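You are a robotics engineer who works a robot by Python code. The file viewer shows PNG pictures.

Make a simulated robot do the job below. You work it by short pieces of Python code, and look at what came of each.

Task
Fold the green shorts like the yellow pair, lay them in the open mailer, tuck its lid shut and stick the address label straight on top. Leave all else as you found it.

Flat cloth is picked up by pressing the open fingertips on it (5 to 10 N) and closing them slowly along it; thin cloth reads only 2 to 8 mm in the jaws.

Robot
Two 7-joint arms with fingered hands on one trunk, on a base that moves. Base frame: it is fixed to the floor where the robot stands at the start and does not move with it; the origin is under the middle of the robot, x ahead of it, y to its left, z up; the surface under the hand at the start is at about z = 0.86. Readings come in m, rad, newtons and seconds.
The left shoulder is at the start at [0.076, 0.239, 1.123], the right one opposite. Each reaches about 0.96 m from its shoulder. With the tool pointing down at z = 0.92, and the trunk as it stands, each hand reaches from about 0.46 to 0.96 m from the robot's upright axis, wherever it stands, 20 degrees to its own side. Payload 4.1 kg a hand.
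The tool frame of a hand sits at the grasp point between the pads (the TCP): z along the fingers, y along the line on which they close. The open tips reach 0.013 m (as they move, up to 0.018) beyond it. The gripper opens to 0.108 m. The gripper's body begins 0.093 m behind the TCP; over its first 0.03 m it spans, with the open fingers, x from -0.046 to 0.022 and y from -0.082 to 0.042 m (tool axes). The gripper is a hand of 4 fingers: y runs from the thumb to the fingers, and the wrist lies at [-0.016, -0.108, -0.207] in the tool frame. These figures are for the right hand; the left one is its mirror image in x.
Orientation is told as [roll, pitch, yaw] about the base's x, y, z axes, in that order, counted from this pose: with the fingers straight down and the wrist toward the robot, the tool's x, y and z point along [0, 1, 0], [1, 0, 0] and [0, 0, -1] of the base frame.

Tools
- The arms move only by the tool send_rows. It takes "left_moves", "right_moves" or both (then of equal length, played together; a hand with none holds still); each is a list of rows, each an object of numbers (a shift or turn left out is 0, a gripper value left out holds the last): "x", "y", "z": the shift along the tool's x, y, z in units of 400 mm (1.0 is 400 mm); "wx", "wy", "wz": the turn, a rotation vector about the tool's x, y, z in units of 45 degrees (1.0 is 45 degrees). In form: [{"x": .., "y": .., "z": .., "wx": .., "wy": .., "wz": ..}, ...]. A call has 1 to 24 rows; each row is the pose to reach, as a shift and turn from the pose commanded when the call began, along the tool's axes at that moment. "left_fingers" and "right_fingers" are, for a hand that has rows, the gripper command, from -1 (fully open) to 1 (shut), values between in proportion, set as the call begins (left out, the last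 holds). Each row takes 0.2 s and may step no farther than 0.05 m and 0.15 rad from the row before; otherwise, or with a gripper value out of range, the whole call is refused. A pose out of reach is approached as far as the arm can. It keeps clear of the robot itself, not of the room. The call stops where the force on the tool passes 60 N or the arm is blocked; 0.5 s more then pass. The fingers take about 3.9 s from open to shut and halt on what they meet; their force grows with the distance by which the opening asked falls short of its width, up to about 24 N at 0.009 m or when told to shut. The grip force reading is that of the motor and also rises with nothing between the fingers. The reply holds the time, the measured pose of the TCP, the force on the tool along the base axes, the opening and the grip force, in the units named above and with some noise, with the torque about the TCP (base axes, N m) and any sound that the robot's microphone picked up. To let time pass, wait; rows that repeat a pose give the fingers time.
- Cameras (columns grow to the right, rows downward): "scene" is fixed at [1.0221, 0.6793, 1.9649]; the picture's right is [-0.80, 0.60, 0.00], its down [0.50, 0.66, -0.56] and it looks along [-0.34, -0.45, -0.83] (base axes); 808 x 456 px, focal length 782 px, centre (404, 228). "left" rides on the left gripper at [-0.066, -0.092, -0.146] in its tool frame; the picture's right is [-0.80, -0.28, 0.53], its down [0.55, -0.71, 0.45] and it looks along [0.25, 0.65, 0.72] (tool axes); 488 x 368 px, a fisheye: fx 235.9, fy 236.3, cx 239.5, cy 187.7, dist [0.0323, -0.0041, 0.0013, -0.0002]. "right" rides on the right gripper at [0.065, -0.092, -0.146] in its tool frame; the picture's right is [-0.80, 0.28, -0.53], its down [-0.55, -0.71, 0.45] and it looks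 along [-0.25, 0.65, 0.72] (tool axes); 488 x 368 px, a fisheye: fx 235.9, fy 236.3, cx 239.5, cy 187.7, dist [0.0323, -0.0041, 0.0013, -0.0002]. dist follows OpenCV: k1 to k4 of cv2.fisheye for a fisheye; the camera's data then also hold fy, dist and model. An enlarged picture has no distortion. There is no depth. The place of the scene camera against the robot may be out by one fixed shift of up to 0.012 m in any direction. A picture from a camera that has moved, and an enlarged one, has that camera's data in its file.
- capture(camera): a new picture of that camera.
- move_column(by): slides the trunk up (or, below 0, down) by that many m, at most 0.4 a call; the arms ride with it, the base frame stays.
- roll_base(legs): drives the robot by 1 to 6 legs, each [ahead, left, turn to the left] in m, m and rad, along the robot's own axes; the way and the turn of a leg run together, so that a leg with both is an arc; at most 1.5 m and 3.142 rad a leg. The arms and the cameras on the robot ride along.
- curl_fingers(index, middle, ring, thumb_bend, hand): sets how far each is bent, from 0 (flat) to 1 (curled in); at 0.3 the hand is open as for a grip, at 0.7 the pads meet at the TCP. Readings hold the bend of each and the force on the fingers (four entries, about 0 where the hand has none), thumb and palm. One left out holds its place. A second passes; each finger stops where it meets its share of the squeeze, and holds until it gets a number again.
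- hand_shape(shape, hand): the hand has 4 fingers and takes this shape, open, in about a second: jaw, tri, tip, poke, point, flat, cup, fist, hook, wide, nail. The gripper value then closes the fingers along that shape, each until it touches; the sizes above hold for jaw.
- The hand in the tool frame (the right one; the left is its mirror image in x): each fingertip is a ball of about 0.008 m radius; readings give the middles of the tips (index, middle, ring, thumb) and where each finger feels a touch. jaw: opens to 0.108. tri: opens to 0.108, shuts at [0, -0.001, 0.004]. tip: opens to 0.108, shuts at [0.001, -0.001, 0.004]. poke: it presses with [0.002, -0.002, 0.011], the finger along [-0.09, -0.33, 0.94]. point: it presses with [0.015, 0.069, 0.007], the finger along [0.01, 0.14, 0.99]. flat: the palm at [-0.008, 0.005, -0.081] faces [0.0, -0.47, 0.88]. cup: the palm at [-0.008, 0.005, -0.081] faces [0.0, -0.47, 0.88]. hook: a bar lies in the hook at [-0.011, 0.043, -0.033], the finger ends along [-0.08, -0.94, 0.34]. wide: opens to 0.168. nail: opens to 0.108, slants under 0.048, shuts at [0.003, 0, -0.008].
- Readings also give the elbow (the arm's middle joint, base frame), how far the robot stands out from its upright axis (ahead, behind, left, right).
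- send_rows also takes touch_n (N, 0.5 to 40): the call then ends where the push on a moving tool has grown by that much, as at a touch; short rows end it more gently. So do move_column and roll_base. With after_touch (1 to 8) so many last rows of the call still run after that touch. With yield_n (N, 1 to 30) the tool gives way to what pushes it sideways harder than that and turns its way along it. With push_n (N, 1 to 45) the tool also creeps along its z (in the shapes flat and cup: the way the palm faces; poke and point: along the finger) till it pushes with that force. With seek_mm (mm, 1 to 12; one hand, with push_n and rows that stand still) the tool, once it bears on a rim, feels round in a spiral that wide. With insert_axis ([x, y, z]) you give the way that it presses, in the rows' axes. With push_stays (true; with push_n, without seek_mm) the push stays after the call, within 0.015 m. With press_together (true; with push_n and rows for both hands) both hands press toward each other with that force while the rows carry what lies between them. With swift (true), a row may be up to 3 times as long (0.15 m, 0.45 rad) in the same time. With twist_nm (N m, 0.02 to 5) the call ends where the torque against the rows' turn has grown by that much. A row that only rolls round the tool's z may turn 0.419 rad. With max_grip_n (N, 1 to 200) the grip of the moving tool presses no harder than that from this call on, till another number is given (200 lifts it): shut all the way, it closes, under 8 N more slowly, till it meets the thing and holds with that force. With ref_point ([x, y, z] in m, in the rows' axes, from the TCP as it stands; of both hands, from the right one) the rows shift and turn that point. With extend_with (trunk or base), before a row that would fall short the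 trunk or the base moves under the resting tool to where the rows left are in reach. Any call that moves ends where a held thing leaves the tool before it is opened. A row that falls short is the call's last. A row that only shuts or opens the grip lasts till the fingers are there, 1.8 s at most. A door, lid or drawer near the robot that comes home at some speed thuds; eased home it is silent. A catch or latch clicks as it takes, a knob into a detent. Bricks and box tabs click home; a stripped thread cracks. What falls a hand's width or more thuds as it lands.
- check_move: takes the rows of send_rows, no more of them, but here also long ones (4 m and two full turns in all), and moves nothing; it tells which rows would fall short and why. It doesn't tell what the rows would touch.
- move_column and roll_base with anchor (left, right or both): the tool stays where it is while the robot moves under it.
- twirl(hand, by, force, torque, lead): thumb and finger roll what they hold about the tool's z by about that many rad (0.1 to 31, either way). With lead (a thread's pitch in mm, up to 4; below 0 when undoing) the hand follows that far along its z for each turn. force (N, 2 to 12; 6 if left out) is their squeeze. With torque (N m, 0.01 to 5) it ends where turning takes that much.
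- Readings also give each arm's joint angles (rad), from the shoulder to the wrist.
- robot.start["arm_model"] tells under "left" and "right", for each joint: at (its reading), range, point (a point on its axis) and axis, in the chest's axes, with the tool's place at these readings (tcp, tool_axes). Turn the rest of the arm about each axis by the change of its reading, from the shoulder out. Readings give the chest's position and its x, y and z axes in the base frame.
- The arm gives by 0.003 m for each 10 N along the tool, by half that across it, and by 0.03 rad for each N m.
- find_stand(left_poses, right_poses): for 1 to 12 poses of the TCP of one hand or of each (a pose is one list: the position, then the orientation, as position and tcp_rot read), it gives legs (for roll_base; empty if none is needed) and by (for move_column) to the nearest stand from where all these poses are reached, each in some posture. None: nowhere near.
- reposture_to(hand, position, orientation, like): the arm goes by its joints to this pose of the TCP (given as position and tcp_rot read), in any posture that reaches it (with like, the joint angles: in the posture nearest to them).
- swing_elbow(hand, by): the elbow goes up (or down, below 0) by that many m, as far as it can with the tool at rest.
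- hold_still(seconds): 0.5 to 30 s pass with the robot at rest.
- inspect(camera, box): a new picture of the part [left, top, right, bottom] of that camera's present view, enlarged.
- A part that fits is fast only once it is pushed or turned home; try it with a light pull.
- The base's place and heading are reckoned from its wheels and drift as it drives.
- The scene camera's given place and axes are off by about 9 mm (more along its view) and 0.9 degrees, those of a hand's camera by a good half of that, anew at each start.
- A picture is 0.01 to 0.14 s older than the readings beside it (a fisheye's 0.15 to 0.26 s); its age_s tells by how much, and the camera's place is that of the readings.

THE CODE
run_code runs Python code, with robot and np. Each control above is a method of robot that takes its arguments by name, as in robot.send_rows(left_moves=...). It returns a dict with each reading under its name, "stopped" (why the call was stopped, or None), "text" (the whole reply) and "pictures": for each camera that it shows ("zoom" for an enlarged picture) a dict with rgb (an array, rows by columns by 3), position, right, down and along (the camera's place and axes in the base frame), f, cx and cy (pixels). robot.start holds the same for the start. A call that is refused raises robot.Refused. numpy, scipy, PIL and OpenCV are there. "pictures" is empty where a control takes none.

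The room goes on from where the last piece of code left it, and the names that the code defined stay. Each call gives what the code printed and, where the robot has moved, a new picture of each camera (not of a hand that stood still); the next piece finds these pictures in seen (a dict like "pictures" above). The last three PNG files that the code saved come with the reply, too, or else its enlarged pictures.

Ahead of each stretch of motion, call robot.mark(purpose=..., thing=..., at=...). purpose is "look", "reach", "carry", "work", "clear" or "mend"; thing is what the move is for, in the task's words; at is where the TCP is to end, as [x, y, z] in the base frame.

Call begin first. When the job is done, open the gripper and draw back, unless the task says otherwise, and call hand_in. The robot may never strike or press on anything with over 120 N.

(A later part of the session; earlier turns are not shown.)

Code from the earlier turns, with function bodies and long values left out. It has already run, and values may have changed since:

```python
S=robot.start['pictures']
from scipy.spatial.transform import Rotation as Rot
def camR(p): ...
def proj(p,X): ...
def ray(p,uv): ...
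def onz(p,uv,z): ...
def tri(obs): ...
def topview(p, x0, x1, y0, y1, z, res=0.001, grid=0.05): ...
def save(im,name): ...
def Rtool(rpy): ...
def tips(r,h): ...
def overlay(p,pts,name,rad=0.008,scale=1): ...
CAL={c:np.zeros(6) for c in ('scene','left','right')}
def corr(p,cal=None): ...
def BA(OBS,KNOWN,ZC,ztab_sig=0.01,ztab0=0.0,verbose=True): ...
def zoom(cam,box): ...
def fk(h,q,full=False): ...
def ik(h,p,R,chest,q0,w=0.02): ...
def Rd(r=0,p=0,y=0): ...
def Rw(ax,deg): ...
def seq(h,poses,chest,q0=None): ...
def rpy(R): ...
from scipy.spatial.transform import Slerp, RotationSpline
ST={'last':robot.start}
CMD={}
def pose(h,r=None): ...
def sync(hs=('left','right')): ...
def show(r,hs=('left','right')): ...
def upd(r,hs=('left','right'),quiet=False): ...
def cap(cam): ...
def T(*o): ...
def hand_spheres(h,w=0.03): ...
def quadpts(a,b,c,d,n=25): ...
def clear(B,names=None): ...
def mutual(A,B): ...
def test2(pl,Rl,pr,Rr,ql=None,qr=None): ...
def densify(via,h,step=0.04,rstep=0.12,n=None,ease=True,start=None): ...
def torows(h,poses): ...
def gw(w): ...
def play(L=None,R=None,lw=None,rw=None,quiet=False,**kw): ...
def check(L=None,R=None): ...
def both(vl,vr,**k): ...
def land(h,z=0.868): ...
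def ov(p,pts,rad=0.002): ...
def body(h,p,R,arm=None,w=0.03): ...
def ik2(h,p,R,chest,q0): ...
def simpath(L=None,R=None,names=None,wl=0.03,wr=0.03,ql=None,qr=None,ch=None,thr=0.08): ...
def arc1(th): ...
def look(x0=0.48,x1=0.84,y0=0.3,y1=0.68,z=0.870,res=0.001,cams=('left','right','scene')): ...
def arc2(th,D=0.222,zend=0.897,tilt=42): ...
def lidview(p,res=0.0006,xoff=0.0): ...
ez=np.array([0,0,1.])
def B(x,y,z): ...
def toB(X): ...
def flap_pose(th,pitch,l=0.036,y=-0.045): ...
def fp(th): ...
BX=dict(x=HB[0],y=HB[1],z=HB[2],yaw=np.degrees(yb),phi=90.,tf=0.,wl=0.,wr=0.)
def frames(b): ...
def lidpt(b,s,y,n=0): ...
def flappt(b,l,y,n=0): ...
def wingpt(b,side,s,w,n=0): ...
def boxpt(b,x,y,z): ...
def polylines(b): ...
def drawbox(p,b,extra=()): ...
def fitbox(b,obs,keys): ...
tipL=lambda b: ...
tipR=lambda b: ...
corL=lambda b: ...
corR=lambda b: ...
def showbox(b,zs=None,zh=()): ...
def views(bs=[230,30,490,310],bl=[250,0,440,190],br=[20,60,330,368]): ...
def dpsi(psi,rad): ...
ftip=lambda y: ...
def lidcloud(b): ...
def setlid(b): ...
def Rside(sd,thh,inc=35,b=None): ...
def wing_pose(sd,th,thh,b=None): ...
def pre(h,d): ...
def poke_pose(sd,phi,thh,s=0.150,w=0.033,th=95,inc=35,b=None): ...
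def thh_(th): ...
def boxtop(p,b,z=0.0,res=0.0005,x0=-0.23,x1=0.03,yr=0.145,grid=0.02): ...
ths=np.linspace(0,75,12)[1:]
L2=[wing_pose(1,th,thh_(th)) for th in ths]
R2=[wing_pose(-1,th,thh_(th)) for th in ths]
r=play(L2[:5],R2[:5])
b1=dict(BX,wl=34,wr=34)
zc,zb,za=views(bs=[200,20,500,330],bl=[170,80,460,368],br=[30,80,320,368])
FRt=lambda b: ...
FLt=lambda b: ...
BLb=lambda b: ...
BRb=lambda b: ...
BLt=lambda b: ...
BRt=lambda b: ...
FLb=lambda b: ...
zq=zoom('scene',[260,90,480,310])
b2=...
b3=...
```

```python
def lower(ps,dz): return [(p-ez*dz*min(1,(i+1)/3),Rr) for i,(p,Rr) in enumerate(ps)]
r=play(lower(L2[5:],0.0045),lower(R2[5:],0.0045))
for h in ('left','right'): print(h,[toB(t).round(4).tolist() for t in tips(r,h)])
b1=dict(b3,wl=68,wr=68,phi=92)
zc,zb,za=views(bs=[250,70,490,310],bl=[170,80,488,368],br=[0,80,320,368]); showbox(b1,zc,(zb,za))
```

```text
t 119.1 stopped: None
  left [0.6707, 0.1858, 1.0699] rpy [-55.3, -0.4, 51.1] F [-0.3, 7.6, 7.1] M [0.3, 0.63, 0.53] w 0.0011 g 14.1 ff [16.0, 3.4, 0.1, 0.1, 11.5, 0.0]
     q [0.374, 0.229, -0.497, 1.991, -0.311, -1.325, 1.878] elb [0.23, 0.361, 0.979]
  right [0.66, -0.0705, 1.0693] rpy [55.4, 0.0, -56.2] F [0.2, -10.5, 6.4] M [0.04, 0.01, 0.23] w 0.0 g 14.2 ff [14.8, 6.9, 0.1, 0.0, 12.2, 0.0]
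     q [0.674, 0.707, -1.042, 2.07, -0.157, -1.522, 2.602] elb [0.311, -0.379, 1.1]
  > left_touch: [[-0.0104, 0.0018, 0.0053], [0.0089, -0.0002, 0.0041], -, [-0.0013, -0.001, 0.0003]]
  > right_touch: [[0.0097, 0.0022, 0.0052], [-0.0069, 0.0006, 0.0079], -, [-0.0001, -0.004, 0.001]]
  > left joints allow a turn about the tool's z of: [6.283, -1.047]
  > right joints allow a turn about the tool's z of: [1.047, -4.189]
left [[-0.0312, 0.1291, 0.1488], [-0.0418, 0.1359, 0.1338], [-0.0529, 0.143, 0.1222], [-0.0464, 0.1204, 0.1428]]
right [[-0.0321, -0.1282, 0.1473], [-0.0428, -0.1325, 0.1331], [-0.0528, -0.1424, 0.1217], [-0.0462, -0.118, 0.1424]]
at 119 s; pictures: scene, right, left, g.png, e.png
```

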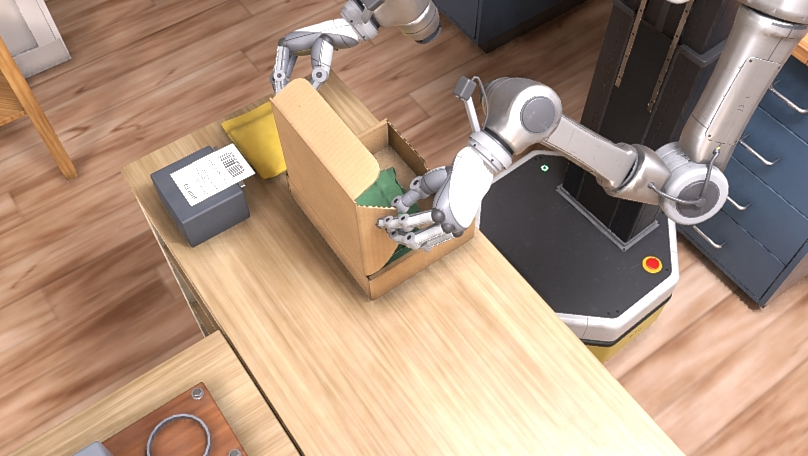

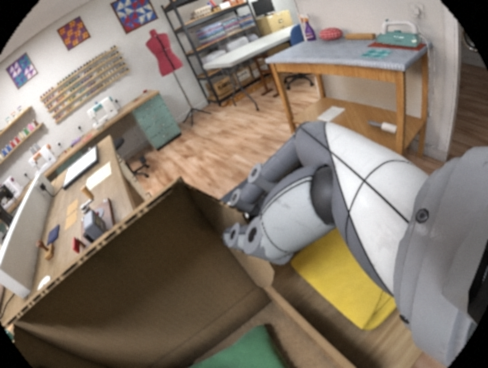

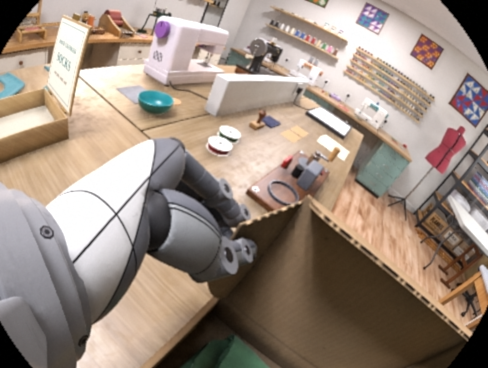

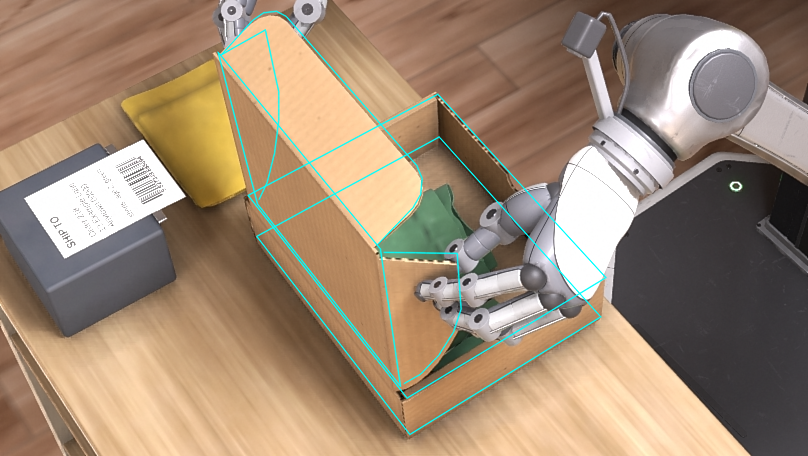

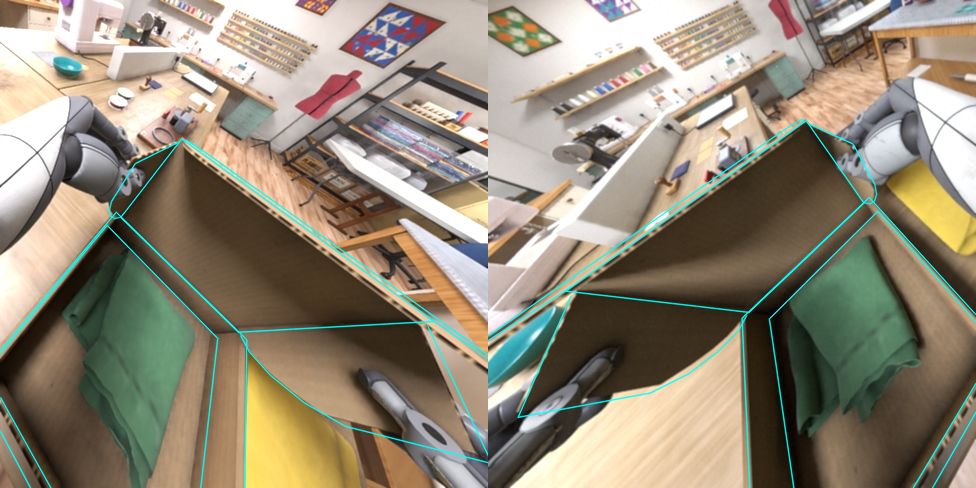

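```python
def wp2(sd,th,thh,dz):
    p,Rr=wing_pose(sd,th,thh); return p-ez*dz,Rr
seq_=[(81,54.5,0.004),(87,56,0.0035),(93,57,0.003)]
L=[wp2(1,*a) for a in seq_]; R=[wp2(-1,*a) for a in seq_]
simpath(L,R,names=['box'],wl=0.003,wr=0.003,thr=0.05)
r=play(L,R)
r=upd(robot.curl_fingers(thumb_bend=0.42,hand='left'),quiet=True)
r=upd(robot.curl_fingers(thumb_bend=0.42,hand='right'))
for h in ('left','right'): print(h,r[h+'_fingertips'],[toB(t).round(4).tolist() for t in tips(r,h)])
b1=dict(b3,x=0.696,wl=90,wr=90,phi=93)
zc,zb,za=views(bs=[250,70,490,310],bl=[170,80,488,368],br=[0,80,320,368]); showbox(b1,zc,(zb,za))
```

```text
{'Lmg': (0.55, 3, 0), 'Rmg': (0.39, 6, 1), 'err': (-0.0, 0)}
t 120.2 stopped: None
  left [0.6693, 0.1744, 1.071] rpy [-55.1, -0.2, 55.4] F [-0.9, 11.2, 5.0] M [0.01, 0.22, 0.66] w 0.0 g 14.3 ff [23.0, 3.6, 0.0, 0.0, 14.4, 0.1]
     q [0.405, 0.225, -0.565, 1.969, -0.386, -1.405, 1.988] elb [0.24, 0.3561, 0.984]
  right [0.6596, -0.062, 1.0697] rpy [55.1, 0.1, -61.0] F [-1.4, -17.3, 5.1] M [-0.03, -0.03, -0.05] w 0.0 g 14.0 ff [19.7, 11.7, 0.0, 0.0, 15.5, 0.0]
     q [0.693, 0.635, -1.049, 2.044, -0.182, -1.639, 2.621] elb [0.321, -0.354, 1.091]
  > left_touch: [[-0.0102, 0.0055, 0.0059], [0.006, 0.0025, 0.01], -, [-0.0003, -0.0045, -0.0027]]
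  > right_touch: [[0.0088, 0.0035, 0.0074], [-0.005, 0.0021, 0.0123], -, [-0.001, -0.0069, -0.004]]
  > left joints allow a turn about the tool's z of: [6.283, -1.047]
  > right joints allow a turn about the tool's z of: [1.047, -4.189]
t 123.1 stopped: None
  left [0.6703, 0.171, 1.0695] rpy [-55.3, -0.2, 54.7] F [-1.3, 1.9, 1.2] M [0.09, 0.21, 0.32] w 0.0488 g 1.9 ff [2.2, 1.0, 0.1, 0.0, 0.0, 0.0]
     q [0.405, 0.225, -0.571, 1.967, -0.384, -1.393, 1.986] elb [0.24, 0.3561, 0.984]
  right [0.6603, -0.0556, 1.0675] rpy [55.0, 0.4, -59.9] F [1.2, -3.2, 0.8] M [-0.2, -0.08, 0.21] w 0.0394 g 1.7 ff [1.8, 1.2, 0.1, 0.1, 0.1, 0.0]
     q [0.695, 0.632, -1.054, 2.042, -0.176, -1.623, 2.62] elb [0.322, -0.353, 1.091]
  > left_touch: [[-0.0131, 0.0128, 0.0119], [0.0041, 0.0033, 0.0108], -, -]
  > right_touch: [[0.0092, 0.0019, 0.0074], [-0.0087, -0.002, 0.0057], -, -]
left [[-0.0116, 0.0173, 0.0082], [0.0089, 0.0061, 0.0048], [0.0271, 0.0058, -0.001], [0.0049, -0.0443, 0.003]] [[-0.0225, 0.121, 0.1484], [-0.0407, 0.1195, 0.1335], [-0.0536, 0.1275, 0.1218], [-0.0674, 0.0767, 0.1376]]
right [[0.0095, 0.0083, 0.0052], [-0.0101, 0.0049, 0.0049], [-0.0271, 0.0059, -0.0012], [-0.0044, -0.0443, 0.0037]] [[-0.0307, -0.1149, 0.1462], [-0.0423, -0.1181, 0.1304], [-0.0542, -0.1268, 0.1199], [-0.0669, -0.0754, 0.1361]]
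at 123 s; pictures: scene, right, left, g.png, e.png
```

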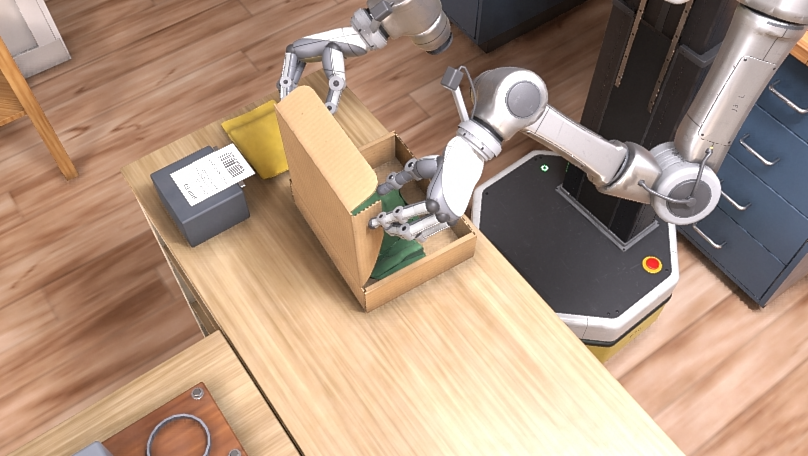

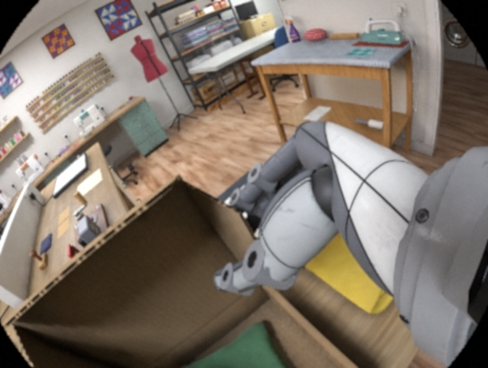

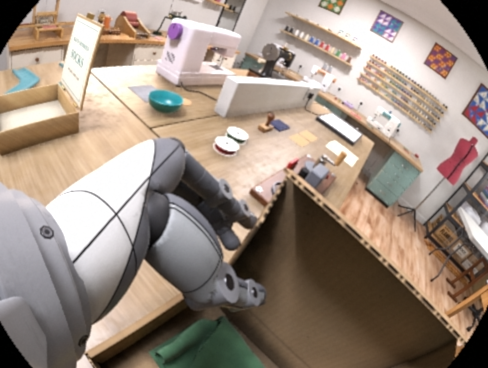

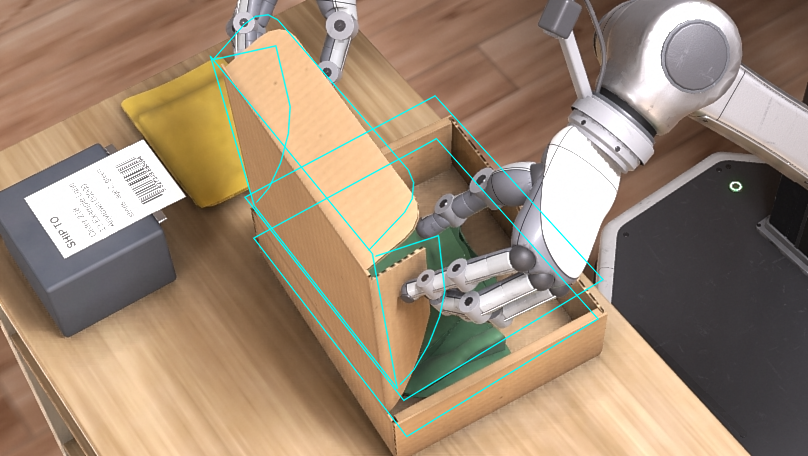

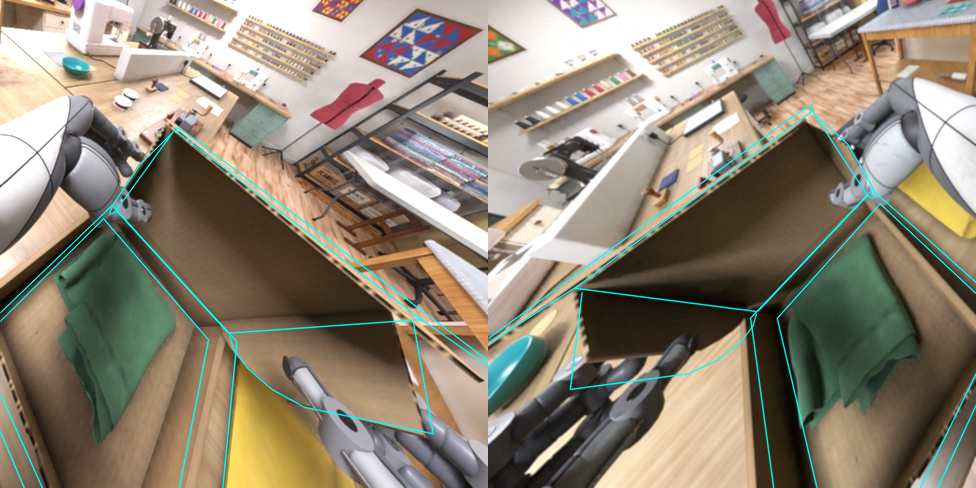

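```python
zq=zoom('scene',[250,70,500,325]); save(zq['rgb'],'g.png'); save(np.hstack([zb['rgb'],za['rgb']]),'e.png')
```

```text
at 123 s; pictures: g.png, e.png
```

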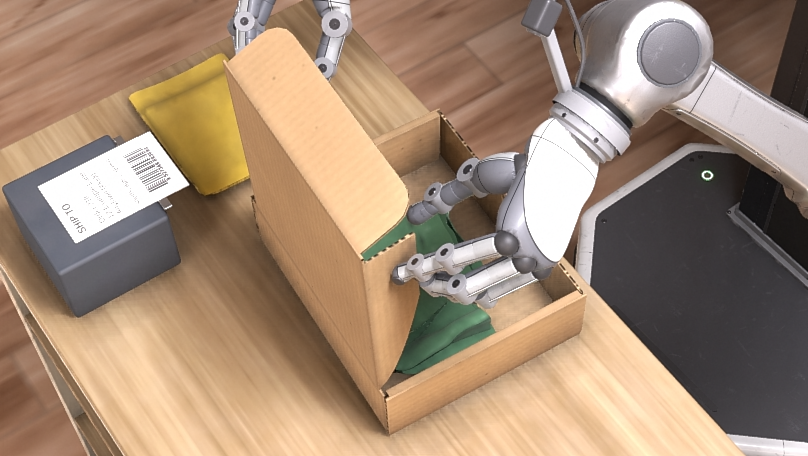

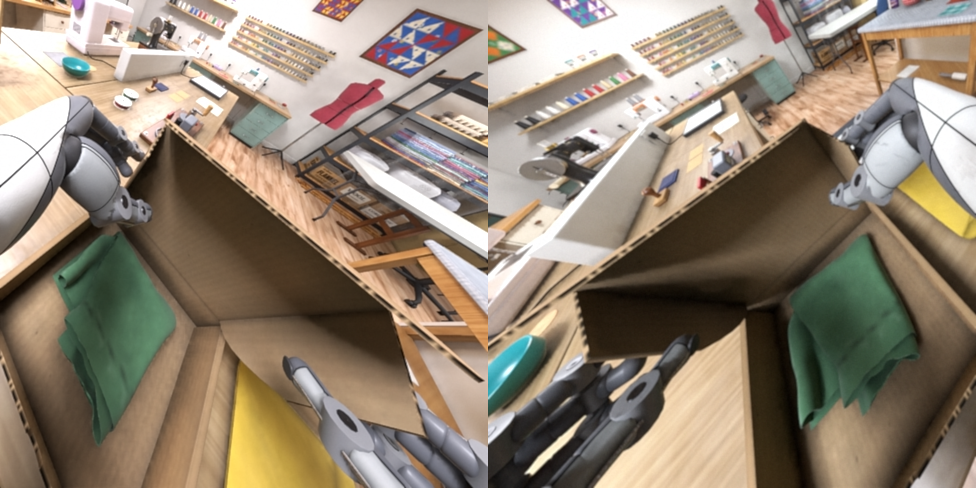

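```python
b4=fitbox(b1,[(zq,(439,110),FRt),(zq,(391,434),BLb),(zq,(385,392),BLt),(zq,(252,196),BRt),(zq,(586,294),FLt),(zq,(582,334),FLb),(zq,(361,258),corL),(zq,(414,235),tipL),(zq,(224,62),corR),(za,(101,360),tipL),(zb,(422,430),tipR),(zb,(394,313),corR),(za,(90,290),corL)],['x','y','yaw','phi','wl','wr'])
showbox(b4,zq,(zb,za))
def inB(b,X): o,ex,ey,es,en=frames(b); d=np.asarray(X)-o; return np.array([d@ex,d@ey,d[2]])
def inL(b,X): o,ex,ey,es,en=frames(b); d=np.asarray(X)-o; return np.array([d@es,d@ey,d@en])
for h in ('left','right'): print(h,[inL(b4,t).round(4).tolist() for t in tips(ST['last'],h)])
```

```text
{'x': 0.7051, 'y': 0.0657, 'yaw': -6.7784, 'phi': 91.2992, 'wl': 106.5431, 'wr': 77.1423} res mm [1.7 3.2 4.5 2.1 1.9 4.7 0.6 2.6 2.9 2.6 1.1 4.1 6.4]
left [[0.1478, 0.1093, 0.0304], [0.1324, 0.1064, 0.0481], [0.1205, 0.1134, 0.0612], [0.136, 0.0617, 0.0715]]
right [[0.1458, -0.1265, 0.0207], [0.1297, -0.1306, 0.0317], [0.119, -0.1402, 0.0427], [0.1348, -0.0899, 0.0595]]
at 123 s; pictures: g.png, e.png
```

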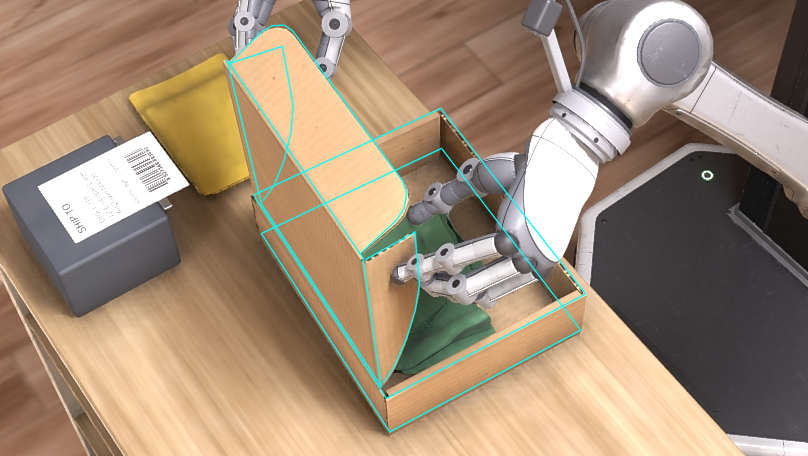

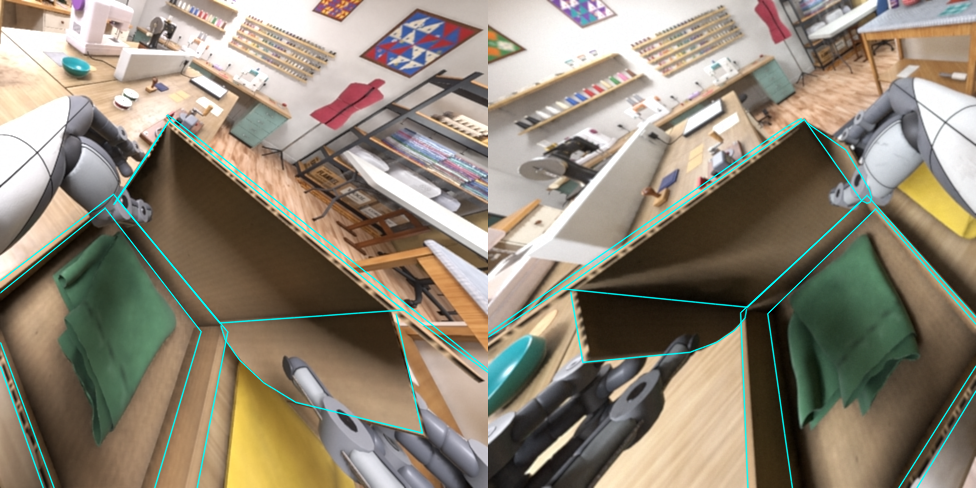

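```python
pl=cap('left'); pr=cap('right')
save(np.hstack([boxtop(z,b4,-0.048) for z in (zb,za,zq)]),'e.png')
save(np.hstack([topview(corr(z),0.48,0.74,-0.09,0.21,0.878,res=0.0007) for z in (zb,za,zq)]),'f.png')
print(ST['last']['left_bend'],ST['last']['right_bend'])
```

```text
[0.57, 0.7, 0.71, 0.51] [0.67, 0.71, 0.71, 0.52]
at 123 s; pictures: e.png, f.png
```

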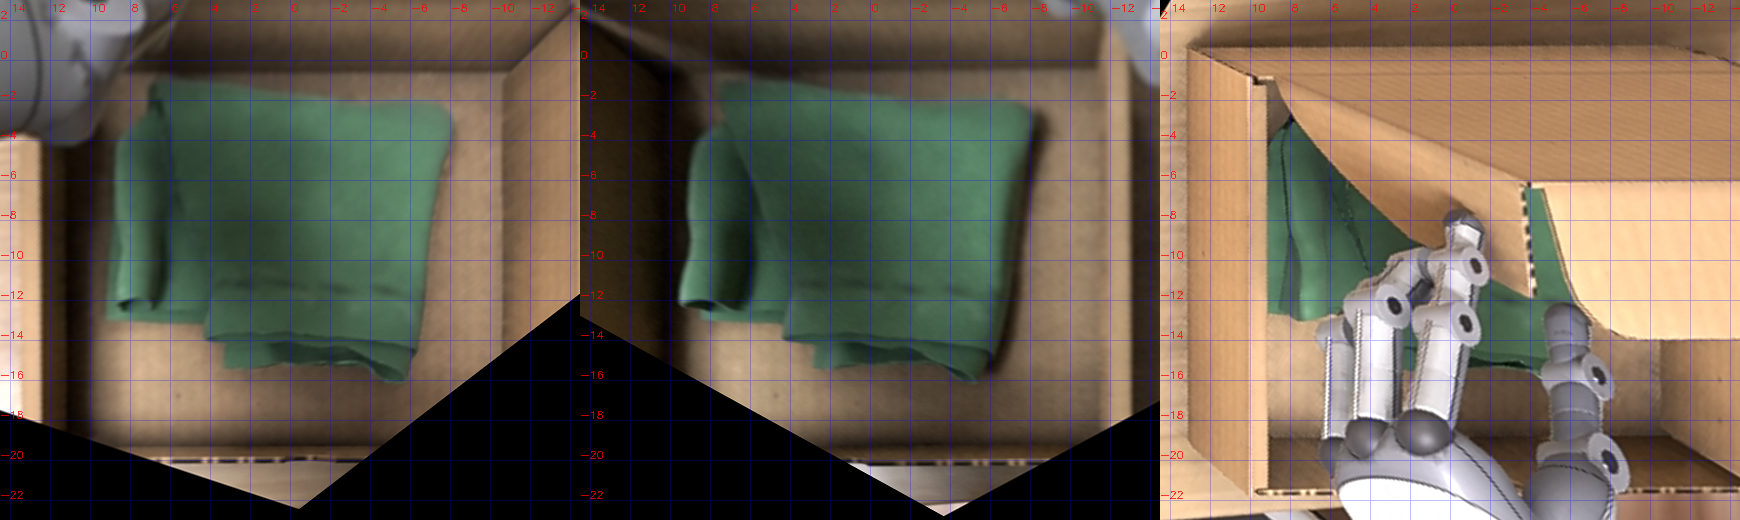

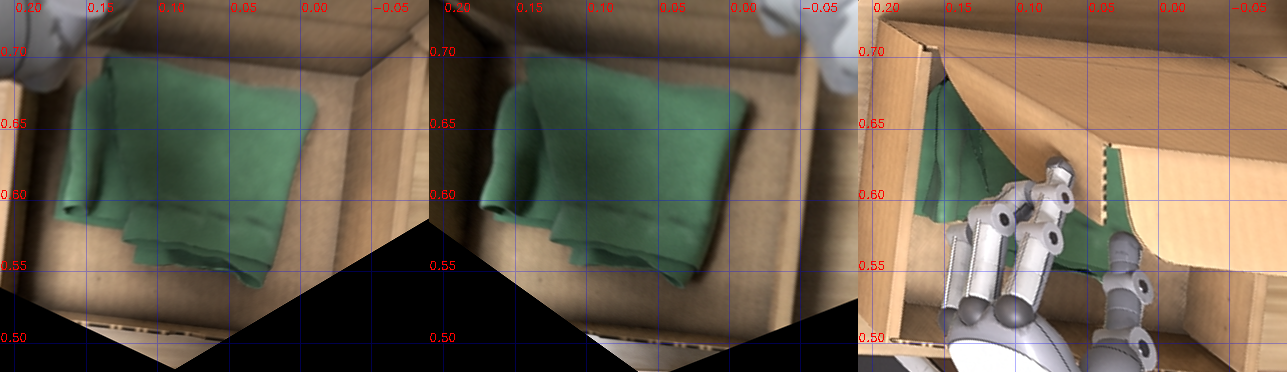

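```python
def idx_tool(h): return np.array(ST['last'][h+'_fingertips'][0])
def bypoint(h,X,Rr): return np.array(X)-Rr@idx_tool(h),Rr
def interp_tip(h,X1,R1,n,delay=0):
    p0,R0_=CMD[h]; X0=p0+R0_@idx_tool(h); sl=Slerp([0,1],Rot.from_matrix([R0_,R1])); out=[]
    for k in range(1,n+1):
        u=k/n; v=np.clip((k-delay)/(n-delay),0,1); out.append(bypoint(h,X0+(np.array(X1)-X0)*v,sl(u).as_matrix()))
    return out
sync()
bt=dict(b4,x=0.709,y=0.064,yaw=-4.0,phi=91.3)
XL=lidpt(bt,0.1465,0.1148,0.0235); XR=lidpt(bt,0.1450,-0.1137,0.0235)
print(XL.round(4),tips(ST['last'],'left')[0].round(4),XR.round(4),tips(ST['last'],'right')[0].round(4))
L=interp_tip('left',XL,Rside(1,8,b=bt),10); R=interp_tip('right',XR,CMD['right'][1],10,delay=3)
c=dict(bt,wl=103,wr=105); setlid(c)
simpath(L,R,names=['flap','box'],wl=0.05,wr=0.05,thr=0.05); check(L,R)
r=play(L,R)
for h in ('left','right'): print(h,r[h+'_fingertips'],[inL(bt,t).round(4).tolist() for t in tips(r,h)])
zc,zb,za=views(bs=[250,70,500,325],bl=[170,80,488,368],br=[0,80,320,368]); showbox(c,zc,(zb,za))
```

```text
[0.6969 0.1799 1.073 ] [0.6912 0.1774 1.0744] [ 0.6809 -0.048   1.0715] [ 0.6729 -0.0579  1.0722]
{'Lmg': (0.49, 3, 2), 'Rmg': (0.38, 6, 0), 'err': (-0.0, 0), 'Lflap': (0.035, 'fin', 9), 'Rflap': (0.048, 'fin', 9)}
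every row is in reach
left fingertips at the last pose, as now bent (base frame): [[0.697, 0.178, 1.07], [0.685, 0.193, 1.056], [0.684, 0.207, 1.045], [0.635, 0.187, 1.06]]
right fingertips at the last pose, as now bent (base frame): [[0.68, -0.046, 1.07], [0.67, -0.049, 1.056], [0.657, -0.057, 1.044], [0.646, -0.006, 1.06]]
t 125.8 stopped: None
  left [0.6792, 0.1924, 1.0671] rpy [-54.9, 0.4, 3.7] F [-1.7, 3.5, 2.5] M [0.43, 0.18, 0.51] w 0.0539 g 2.0 ff [3.4, 0.0, 0.0, 0.0, 0.1, 0.0]
     q [0.553, 0.794, -0.583, 1.906, 0.906, -0.735, 1.278] elb [0.2719, 0.541, 1.104]
  right [0.6676, -0.0455, 1.0668] rpy [55.0, 0.4, -59.9] F [-1.1, -5.3, 2.1] M [-0.22, 0.08, 0.33] w 0.0427 g 1.8 ff [2.8, 1.7, 0.0, 0.1, 0.0, 0.0]
     q [0.709, 0.606, -1.054, 2.011, -0.176, -1.621, 2.616] elb [0.328, -0.343, 1.089]
  > left_touch: [[-0.0157, 0.0275, 0.0147], -, -, -]
  > right_touch: [[0.0104, 0.0066, 0.0089], [-0.0042, 0.0033, 0.0132], -, -]
  > left joints allow a turn about the tool's z of: [0.349, -2.269]
  > right joints allow a turn about the tool's z of: [1.047, -4.189]
left [[-0.0118, 0.0225, 0.009], [0.0103, 0.0055, 0.0046], [0.0271, 0.0058, -0.001], [0.0049, -0.0443, 0.003]] [[0.1451, 0.115, 0.0178], [0.1292, 0.1289, 0.0365], [0.1186, 0.143, 0.038], [0.1338, 0.1204, 0.0857]]
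right [[0.0093, 0.0108, 0.006], [-0.0101, 0.0049, 0.0049], [-0.0271, 0.0059, -0.0012], [-0.0044, -0.0443, 0.0037]] [[0.1444, -0.1153, 0.0224], [0.1289, -0.1171, 0.0354], [0.1182, -0.1262, 0.0468], [0.134, -0.0751, 0.0612]]
at 126 s; pictures: scene, right, left, g.png, e.png
```

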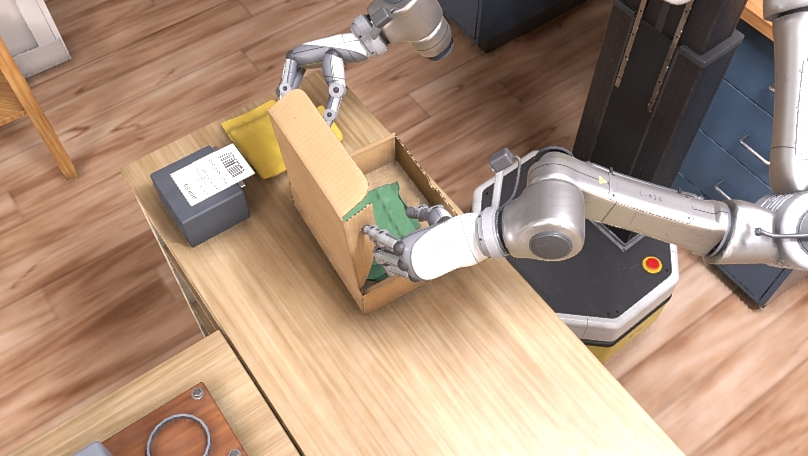

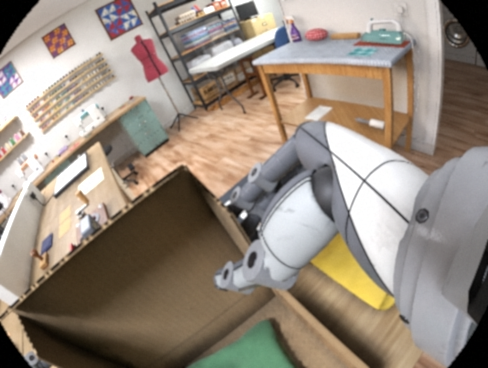

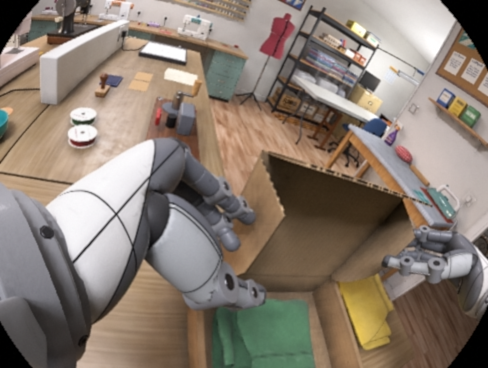

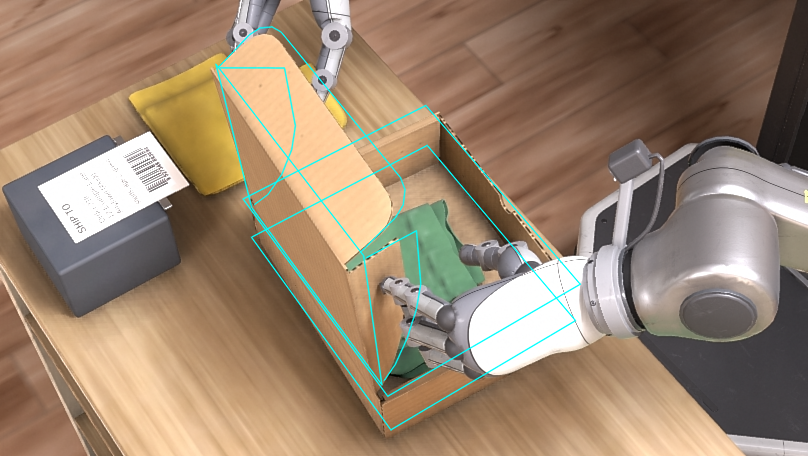

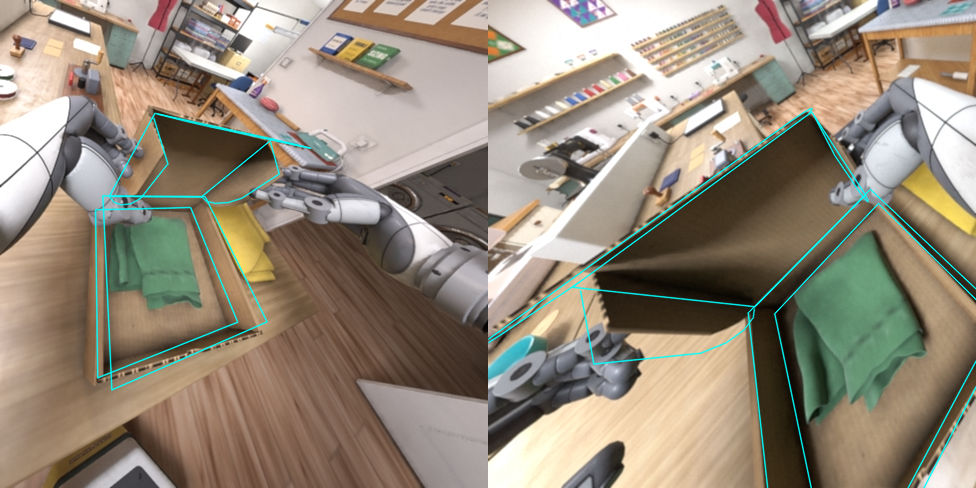

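```python
zb2=zoom('left',[225,130,445,310]); zq=zc
save(zq['rgb'],'g.png'); save(np.hstack([zb2['rgb'],za['rgb']]),'e.png')
```

```text
at 126 s; pictures: g.png, e.png
```

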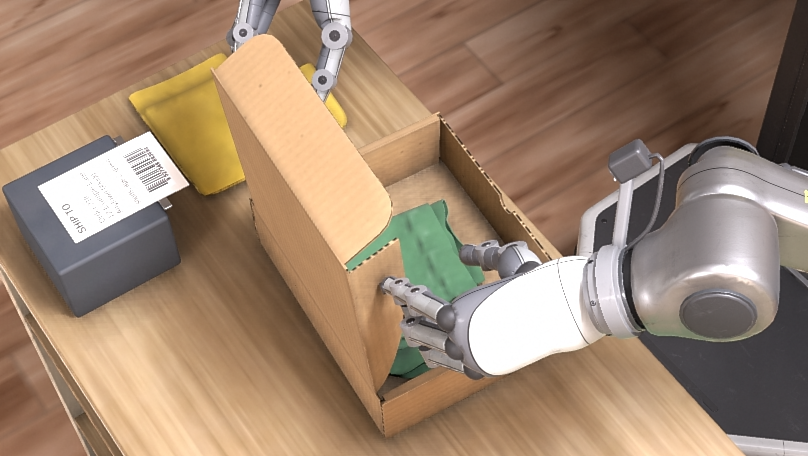

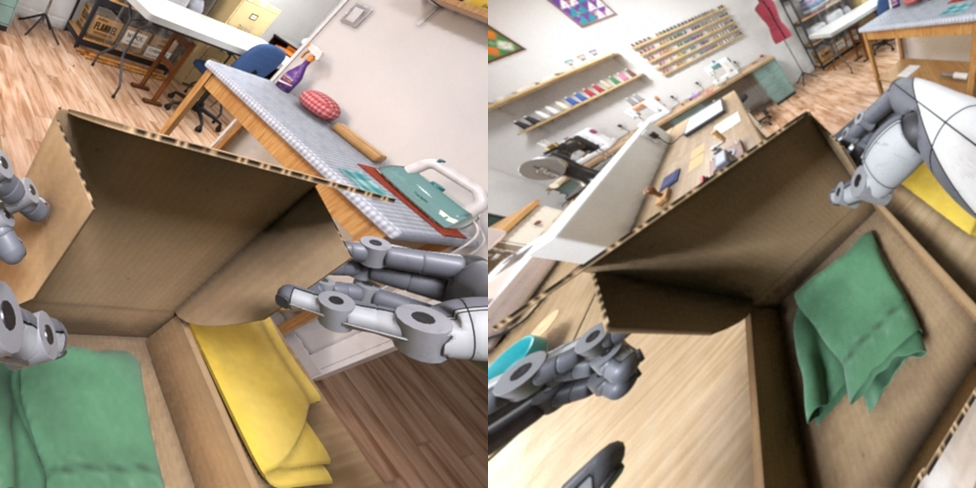

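```python
b5=fitbox(c,[(zq,(438,113),FRt),(zq,(388,438),BLb),(zq,(382,397),BLt),(zq,(250,199),BRt),(zq,(346,267),corL),(zq,(399,240),tipL),(zq,(213,71),corR),(za,(121,333),tipL),(za,(105,271),corL),(zb2,(350,258),tipR),(zb2,(316,187),corR),(zb2,(92,209),tipL),(zb2,(61,112),corL),(zb,(96,382),FLt),(zb,(262,332),FRt)],['x','y','yaw','phi','wl','wr'])
showbox(b5,zq,(zb2,za))
for h in ('left','right'): print(h,[inL(b5,t).round(4).tolist() for t in tips(ST['last'],h)])
print(ST['last']['left_bend'],ST['last']['right_bend'])
```

```text
{'x': 0.7089, 'y': 0.0669, 'yaw': -7.2615, 'phi': 93.6373, 'wl': 109.247, 'wr': 91.338} res mm [2.2 3.6 3.7 2.3 1.3 2.5 3.2 2.9 4.4 2.  6.1 1.1 0.6 1.6 1.9]
left [[0.1438, 0.1111, 0.0297], [0.1272, 0.1239, 0.0486], [0.1165, 0.1379, 0.0504], [0.1298, 0.1126, 0.0973]]
right [[0.1438, -0.1191, 0.0212], [0.1278, -0.1217, 0.0334], [0.1167, -0.1313, 0.0439], [0.1317, -0.0812, 0.0618]]
[0.53, 0.71, 0.71, 0.5] [0.63, 0.7, 0.71, 0.52]
at 126 s; pictures: g.png, e.png
```

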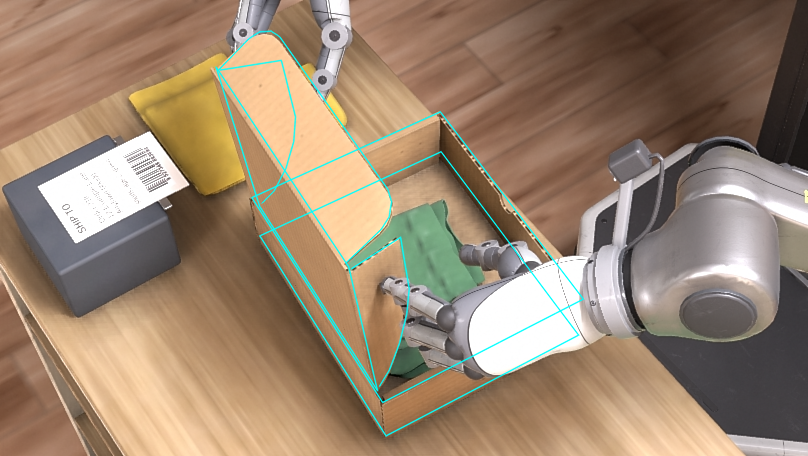

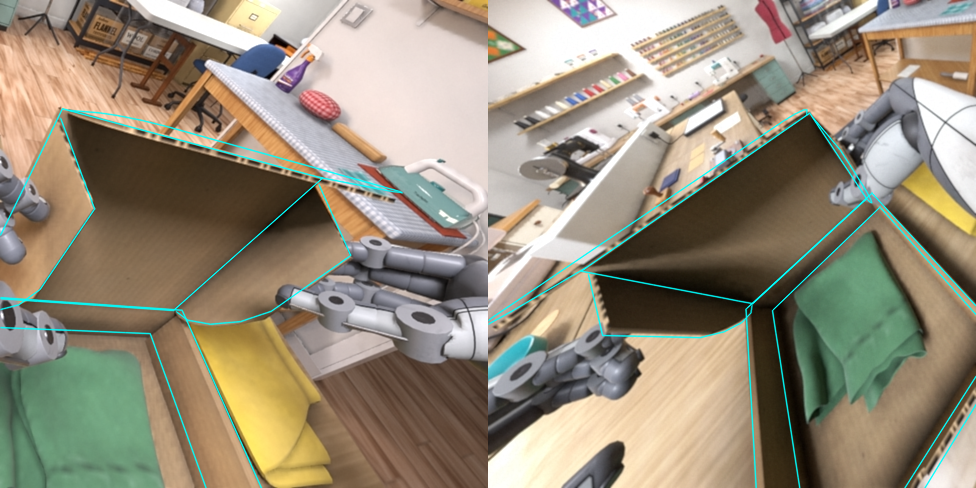

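```python
sync()
def lower_path(b,ph0,ph1,cl0,cl1,cr0,cr1,tl0,tl1,tr0,tr1,n):
    L=[];R=[]
    for k in range(1,n+1):
        u=k/n; c=dict(b,phi=ph0+(ph1-ph0)*u); v=min(1,u*2)
        cl=np.array(cl0)+(np.array(cl1)-cl0)*v; cr=np.array(cr0)+(np.array(cr1)-cr0)*v
        L.append(bypoint('left',lidpt(c,*cl),Rside(1,tl0+(tl1-tl0)*u,b=b))); R.append(bypoint('right',lidpt(c,*cr),Rside(-1,tr0+(tr1-tr0)*u,b=b)))
    return L,R
def thh_now(h,b):
    y=CMD[h][1][:,1]; a=np.degrees(np.arctan2(y[1],y[0]))-b['yaw']; return a if h=='left' else -a
cl=inL(b5,tips(ST['last'],'left')[0]); cr=inL(b5,tips(ST['last'],'right')[0]); tl,tr=thh_now('left',b5),thh_now('right',b5); print(tl,tr)
L,R=lower_path(b5,b5['phi'],72,cl,cl+[-0.004,0,0.001],cr,cr+[-0.004,0.0035,-0.001],tl,tl,tr,30,8)
setlid(dict(b5,phi=72)); simpath(L[-1:],R[-1:],names=['lid','flap','box'],wl=0.05,wr=0.05,thr=0.05)
robot.mark(purpose='work',thing="lower the mailer's lid with its side flaps held in",at=lidpt(dict(b5,phi=26),0.14,-0.125,0.03).tolist())
r=play(L,R)
c=dict(b5,phi=74)
for h in ('left','right'): print(h,r[h+'_fingertips'],[inL(c,t).round(4).tolist() for t in tips(r,h)])
zq,zb2,za=views(bs=[250,70,500,325],bl=[225,100,465,330],br=[10,100,280,368]); showbox(c,zq,(zb2,za))
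```

```text
10.985766146872354 52.61254911264902
{'Lmg': (0.49, 3, 0), 'Rmg': (0.37, 3, 0), 'err': (-0.0, 0), 'Llid': (0.015, 'ftip', 0), 'Lflap': (0.044, 'fin', 0), 'Rlid': (0.009, 'ftip', 0), 'Rflap': (0.043, 'thb', 0)}
t 127.8 stopped: None
  left [0.6273, 0.1977, 1.0451] rpy [-54.9, -0.2, 3.7] F [-0.5, 2.6, 1.7] M [0.61, 0.22, 0.26] w 0.0535 g 1.0 ff [2.1, 0.0, 0.0, 0.0, 0.0, 0.0]
     q [0.405, 0.812, -0.555, 2.04, 0.803, -0.724, 1.312] elb [0.225, 0.555, 1.082]
  right [0.6178, -0.0414, 1.0487] rpy [55.2, -0.4, -37.5] F [2.9, -2.3, 1.8] M [0.02, 0.54, 0.19] w 0.0491 g 2.2 ff [3.5, 0.0, 0.0, 0.0, 0.0, 0.0]
     q [0.614, 0.838, -1.1, 2.157, -0.155, -1.197, 2.527] elb [0.281, -0.422, 1.114]
  > left_touch: [[-0.0158, 0.0266, 0.0153], -, -, -]
  > right_touch: [[0.0128, 0.0143, 0.0119], -, -, -]
  > left joints allow a turn about the tool's z of: [0.524, -2.094]
  > right joints allow a turn about the tool's z of: [1.396, -1.047]
left [[-0.0111, 0.0223, 0.0069], [0.0103, 0.0055, 0.0046], [0.0271, 0.0058, -0.001], [0.0049, -0.0443, 0.003]] [[0.1397, 0.1118, 0.0362], [0.1293, 0.1226, 0.0591], [0.1199, 0.1366, 0.0643], [0.1477, 0.1114, 0.1043]]
right [[0.0111, 0.0175, 0.0085], [-0.0099, 0.0032, 0.0041], [-0.0271, 0.0059, -0.0012], [-0.0044, -0.0443, 0.0037]] [[0.1373, -0.1163, 0.0177], [0.1286, -0.1226, 0.0411], [0.1192, -0.1362, 0.0487], [0.1437, -0.0962, 0.0781]]
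at 128 s; pictures: scene, right, left, g.png, e.png
```

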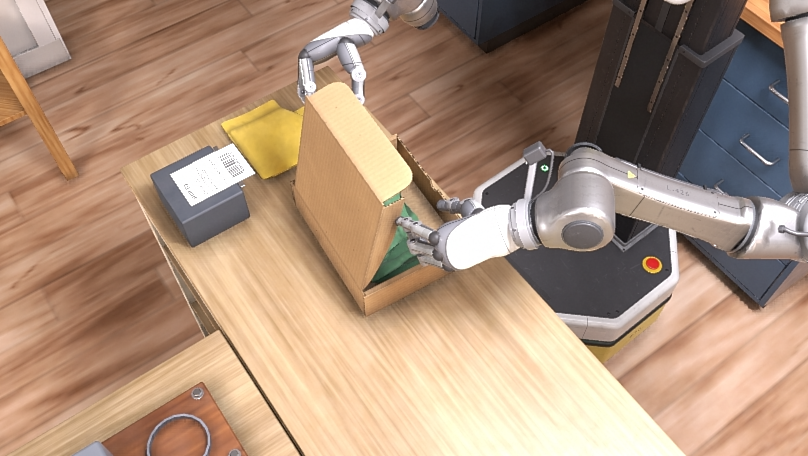

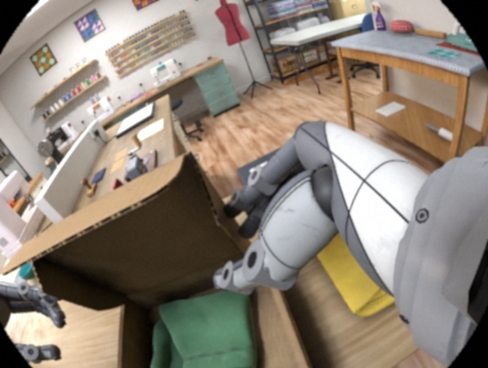

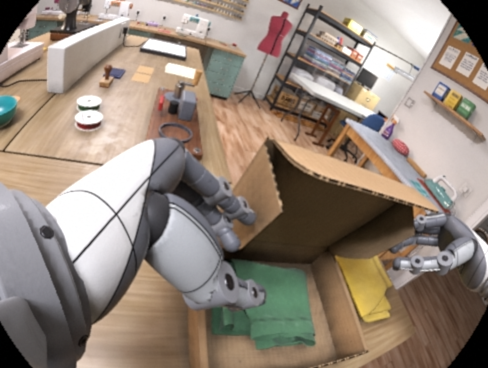

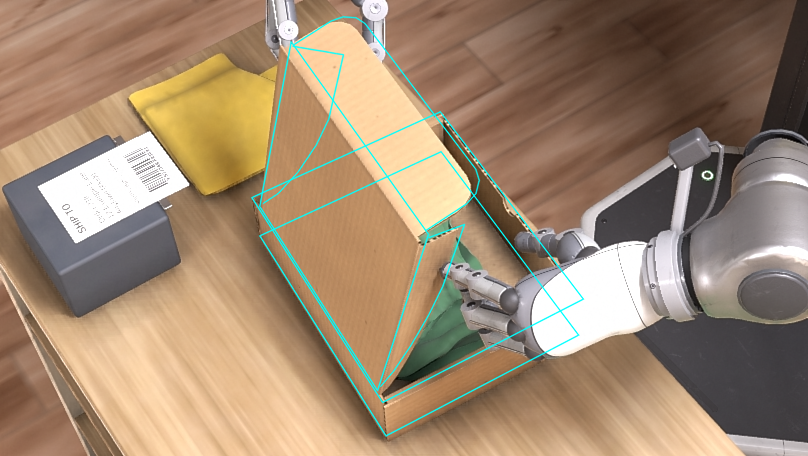

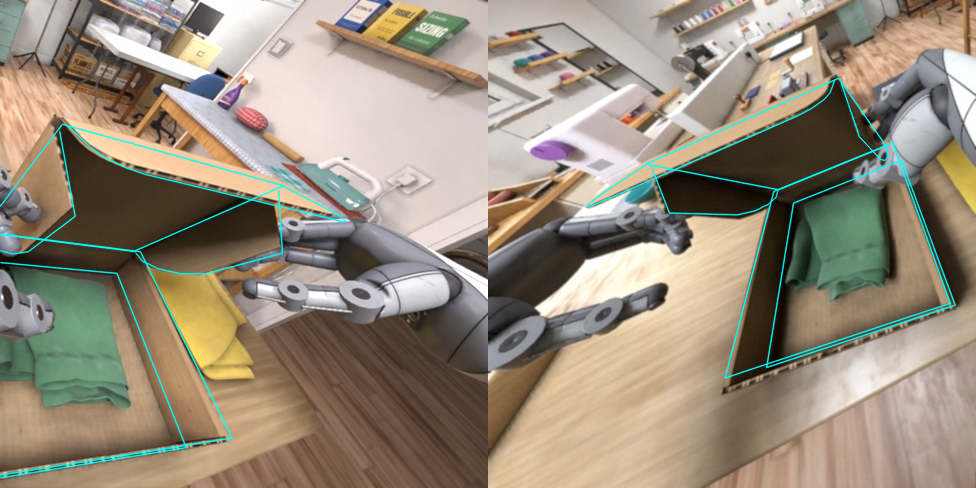

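```python
save(zq['rgb'],'g.png'); save(np.hstack([zb2['rgb'],za['rgb']]),'e.png')
zl_=zoom('left',[205,130,305,260]); zr_=zoom('right',[170,140,280,270]); save(np.hstack([zl_['rgb'],zr_['rgb']]),'f.png')
```

```text
at 128 s; pictures: g.png, e.png, f.png
```

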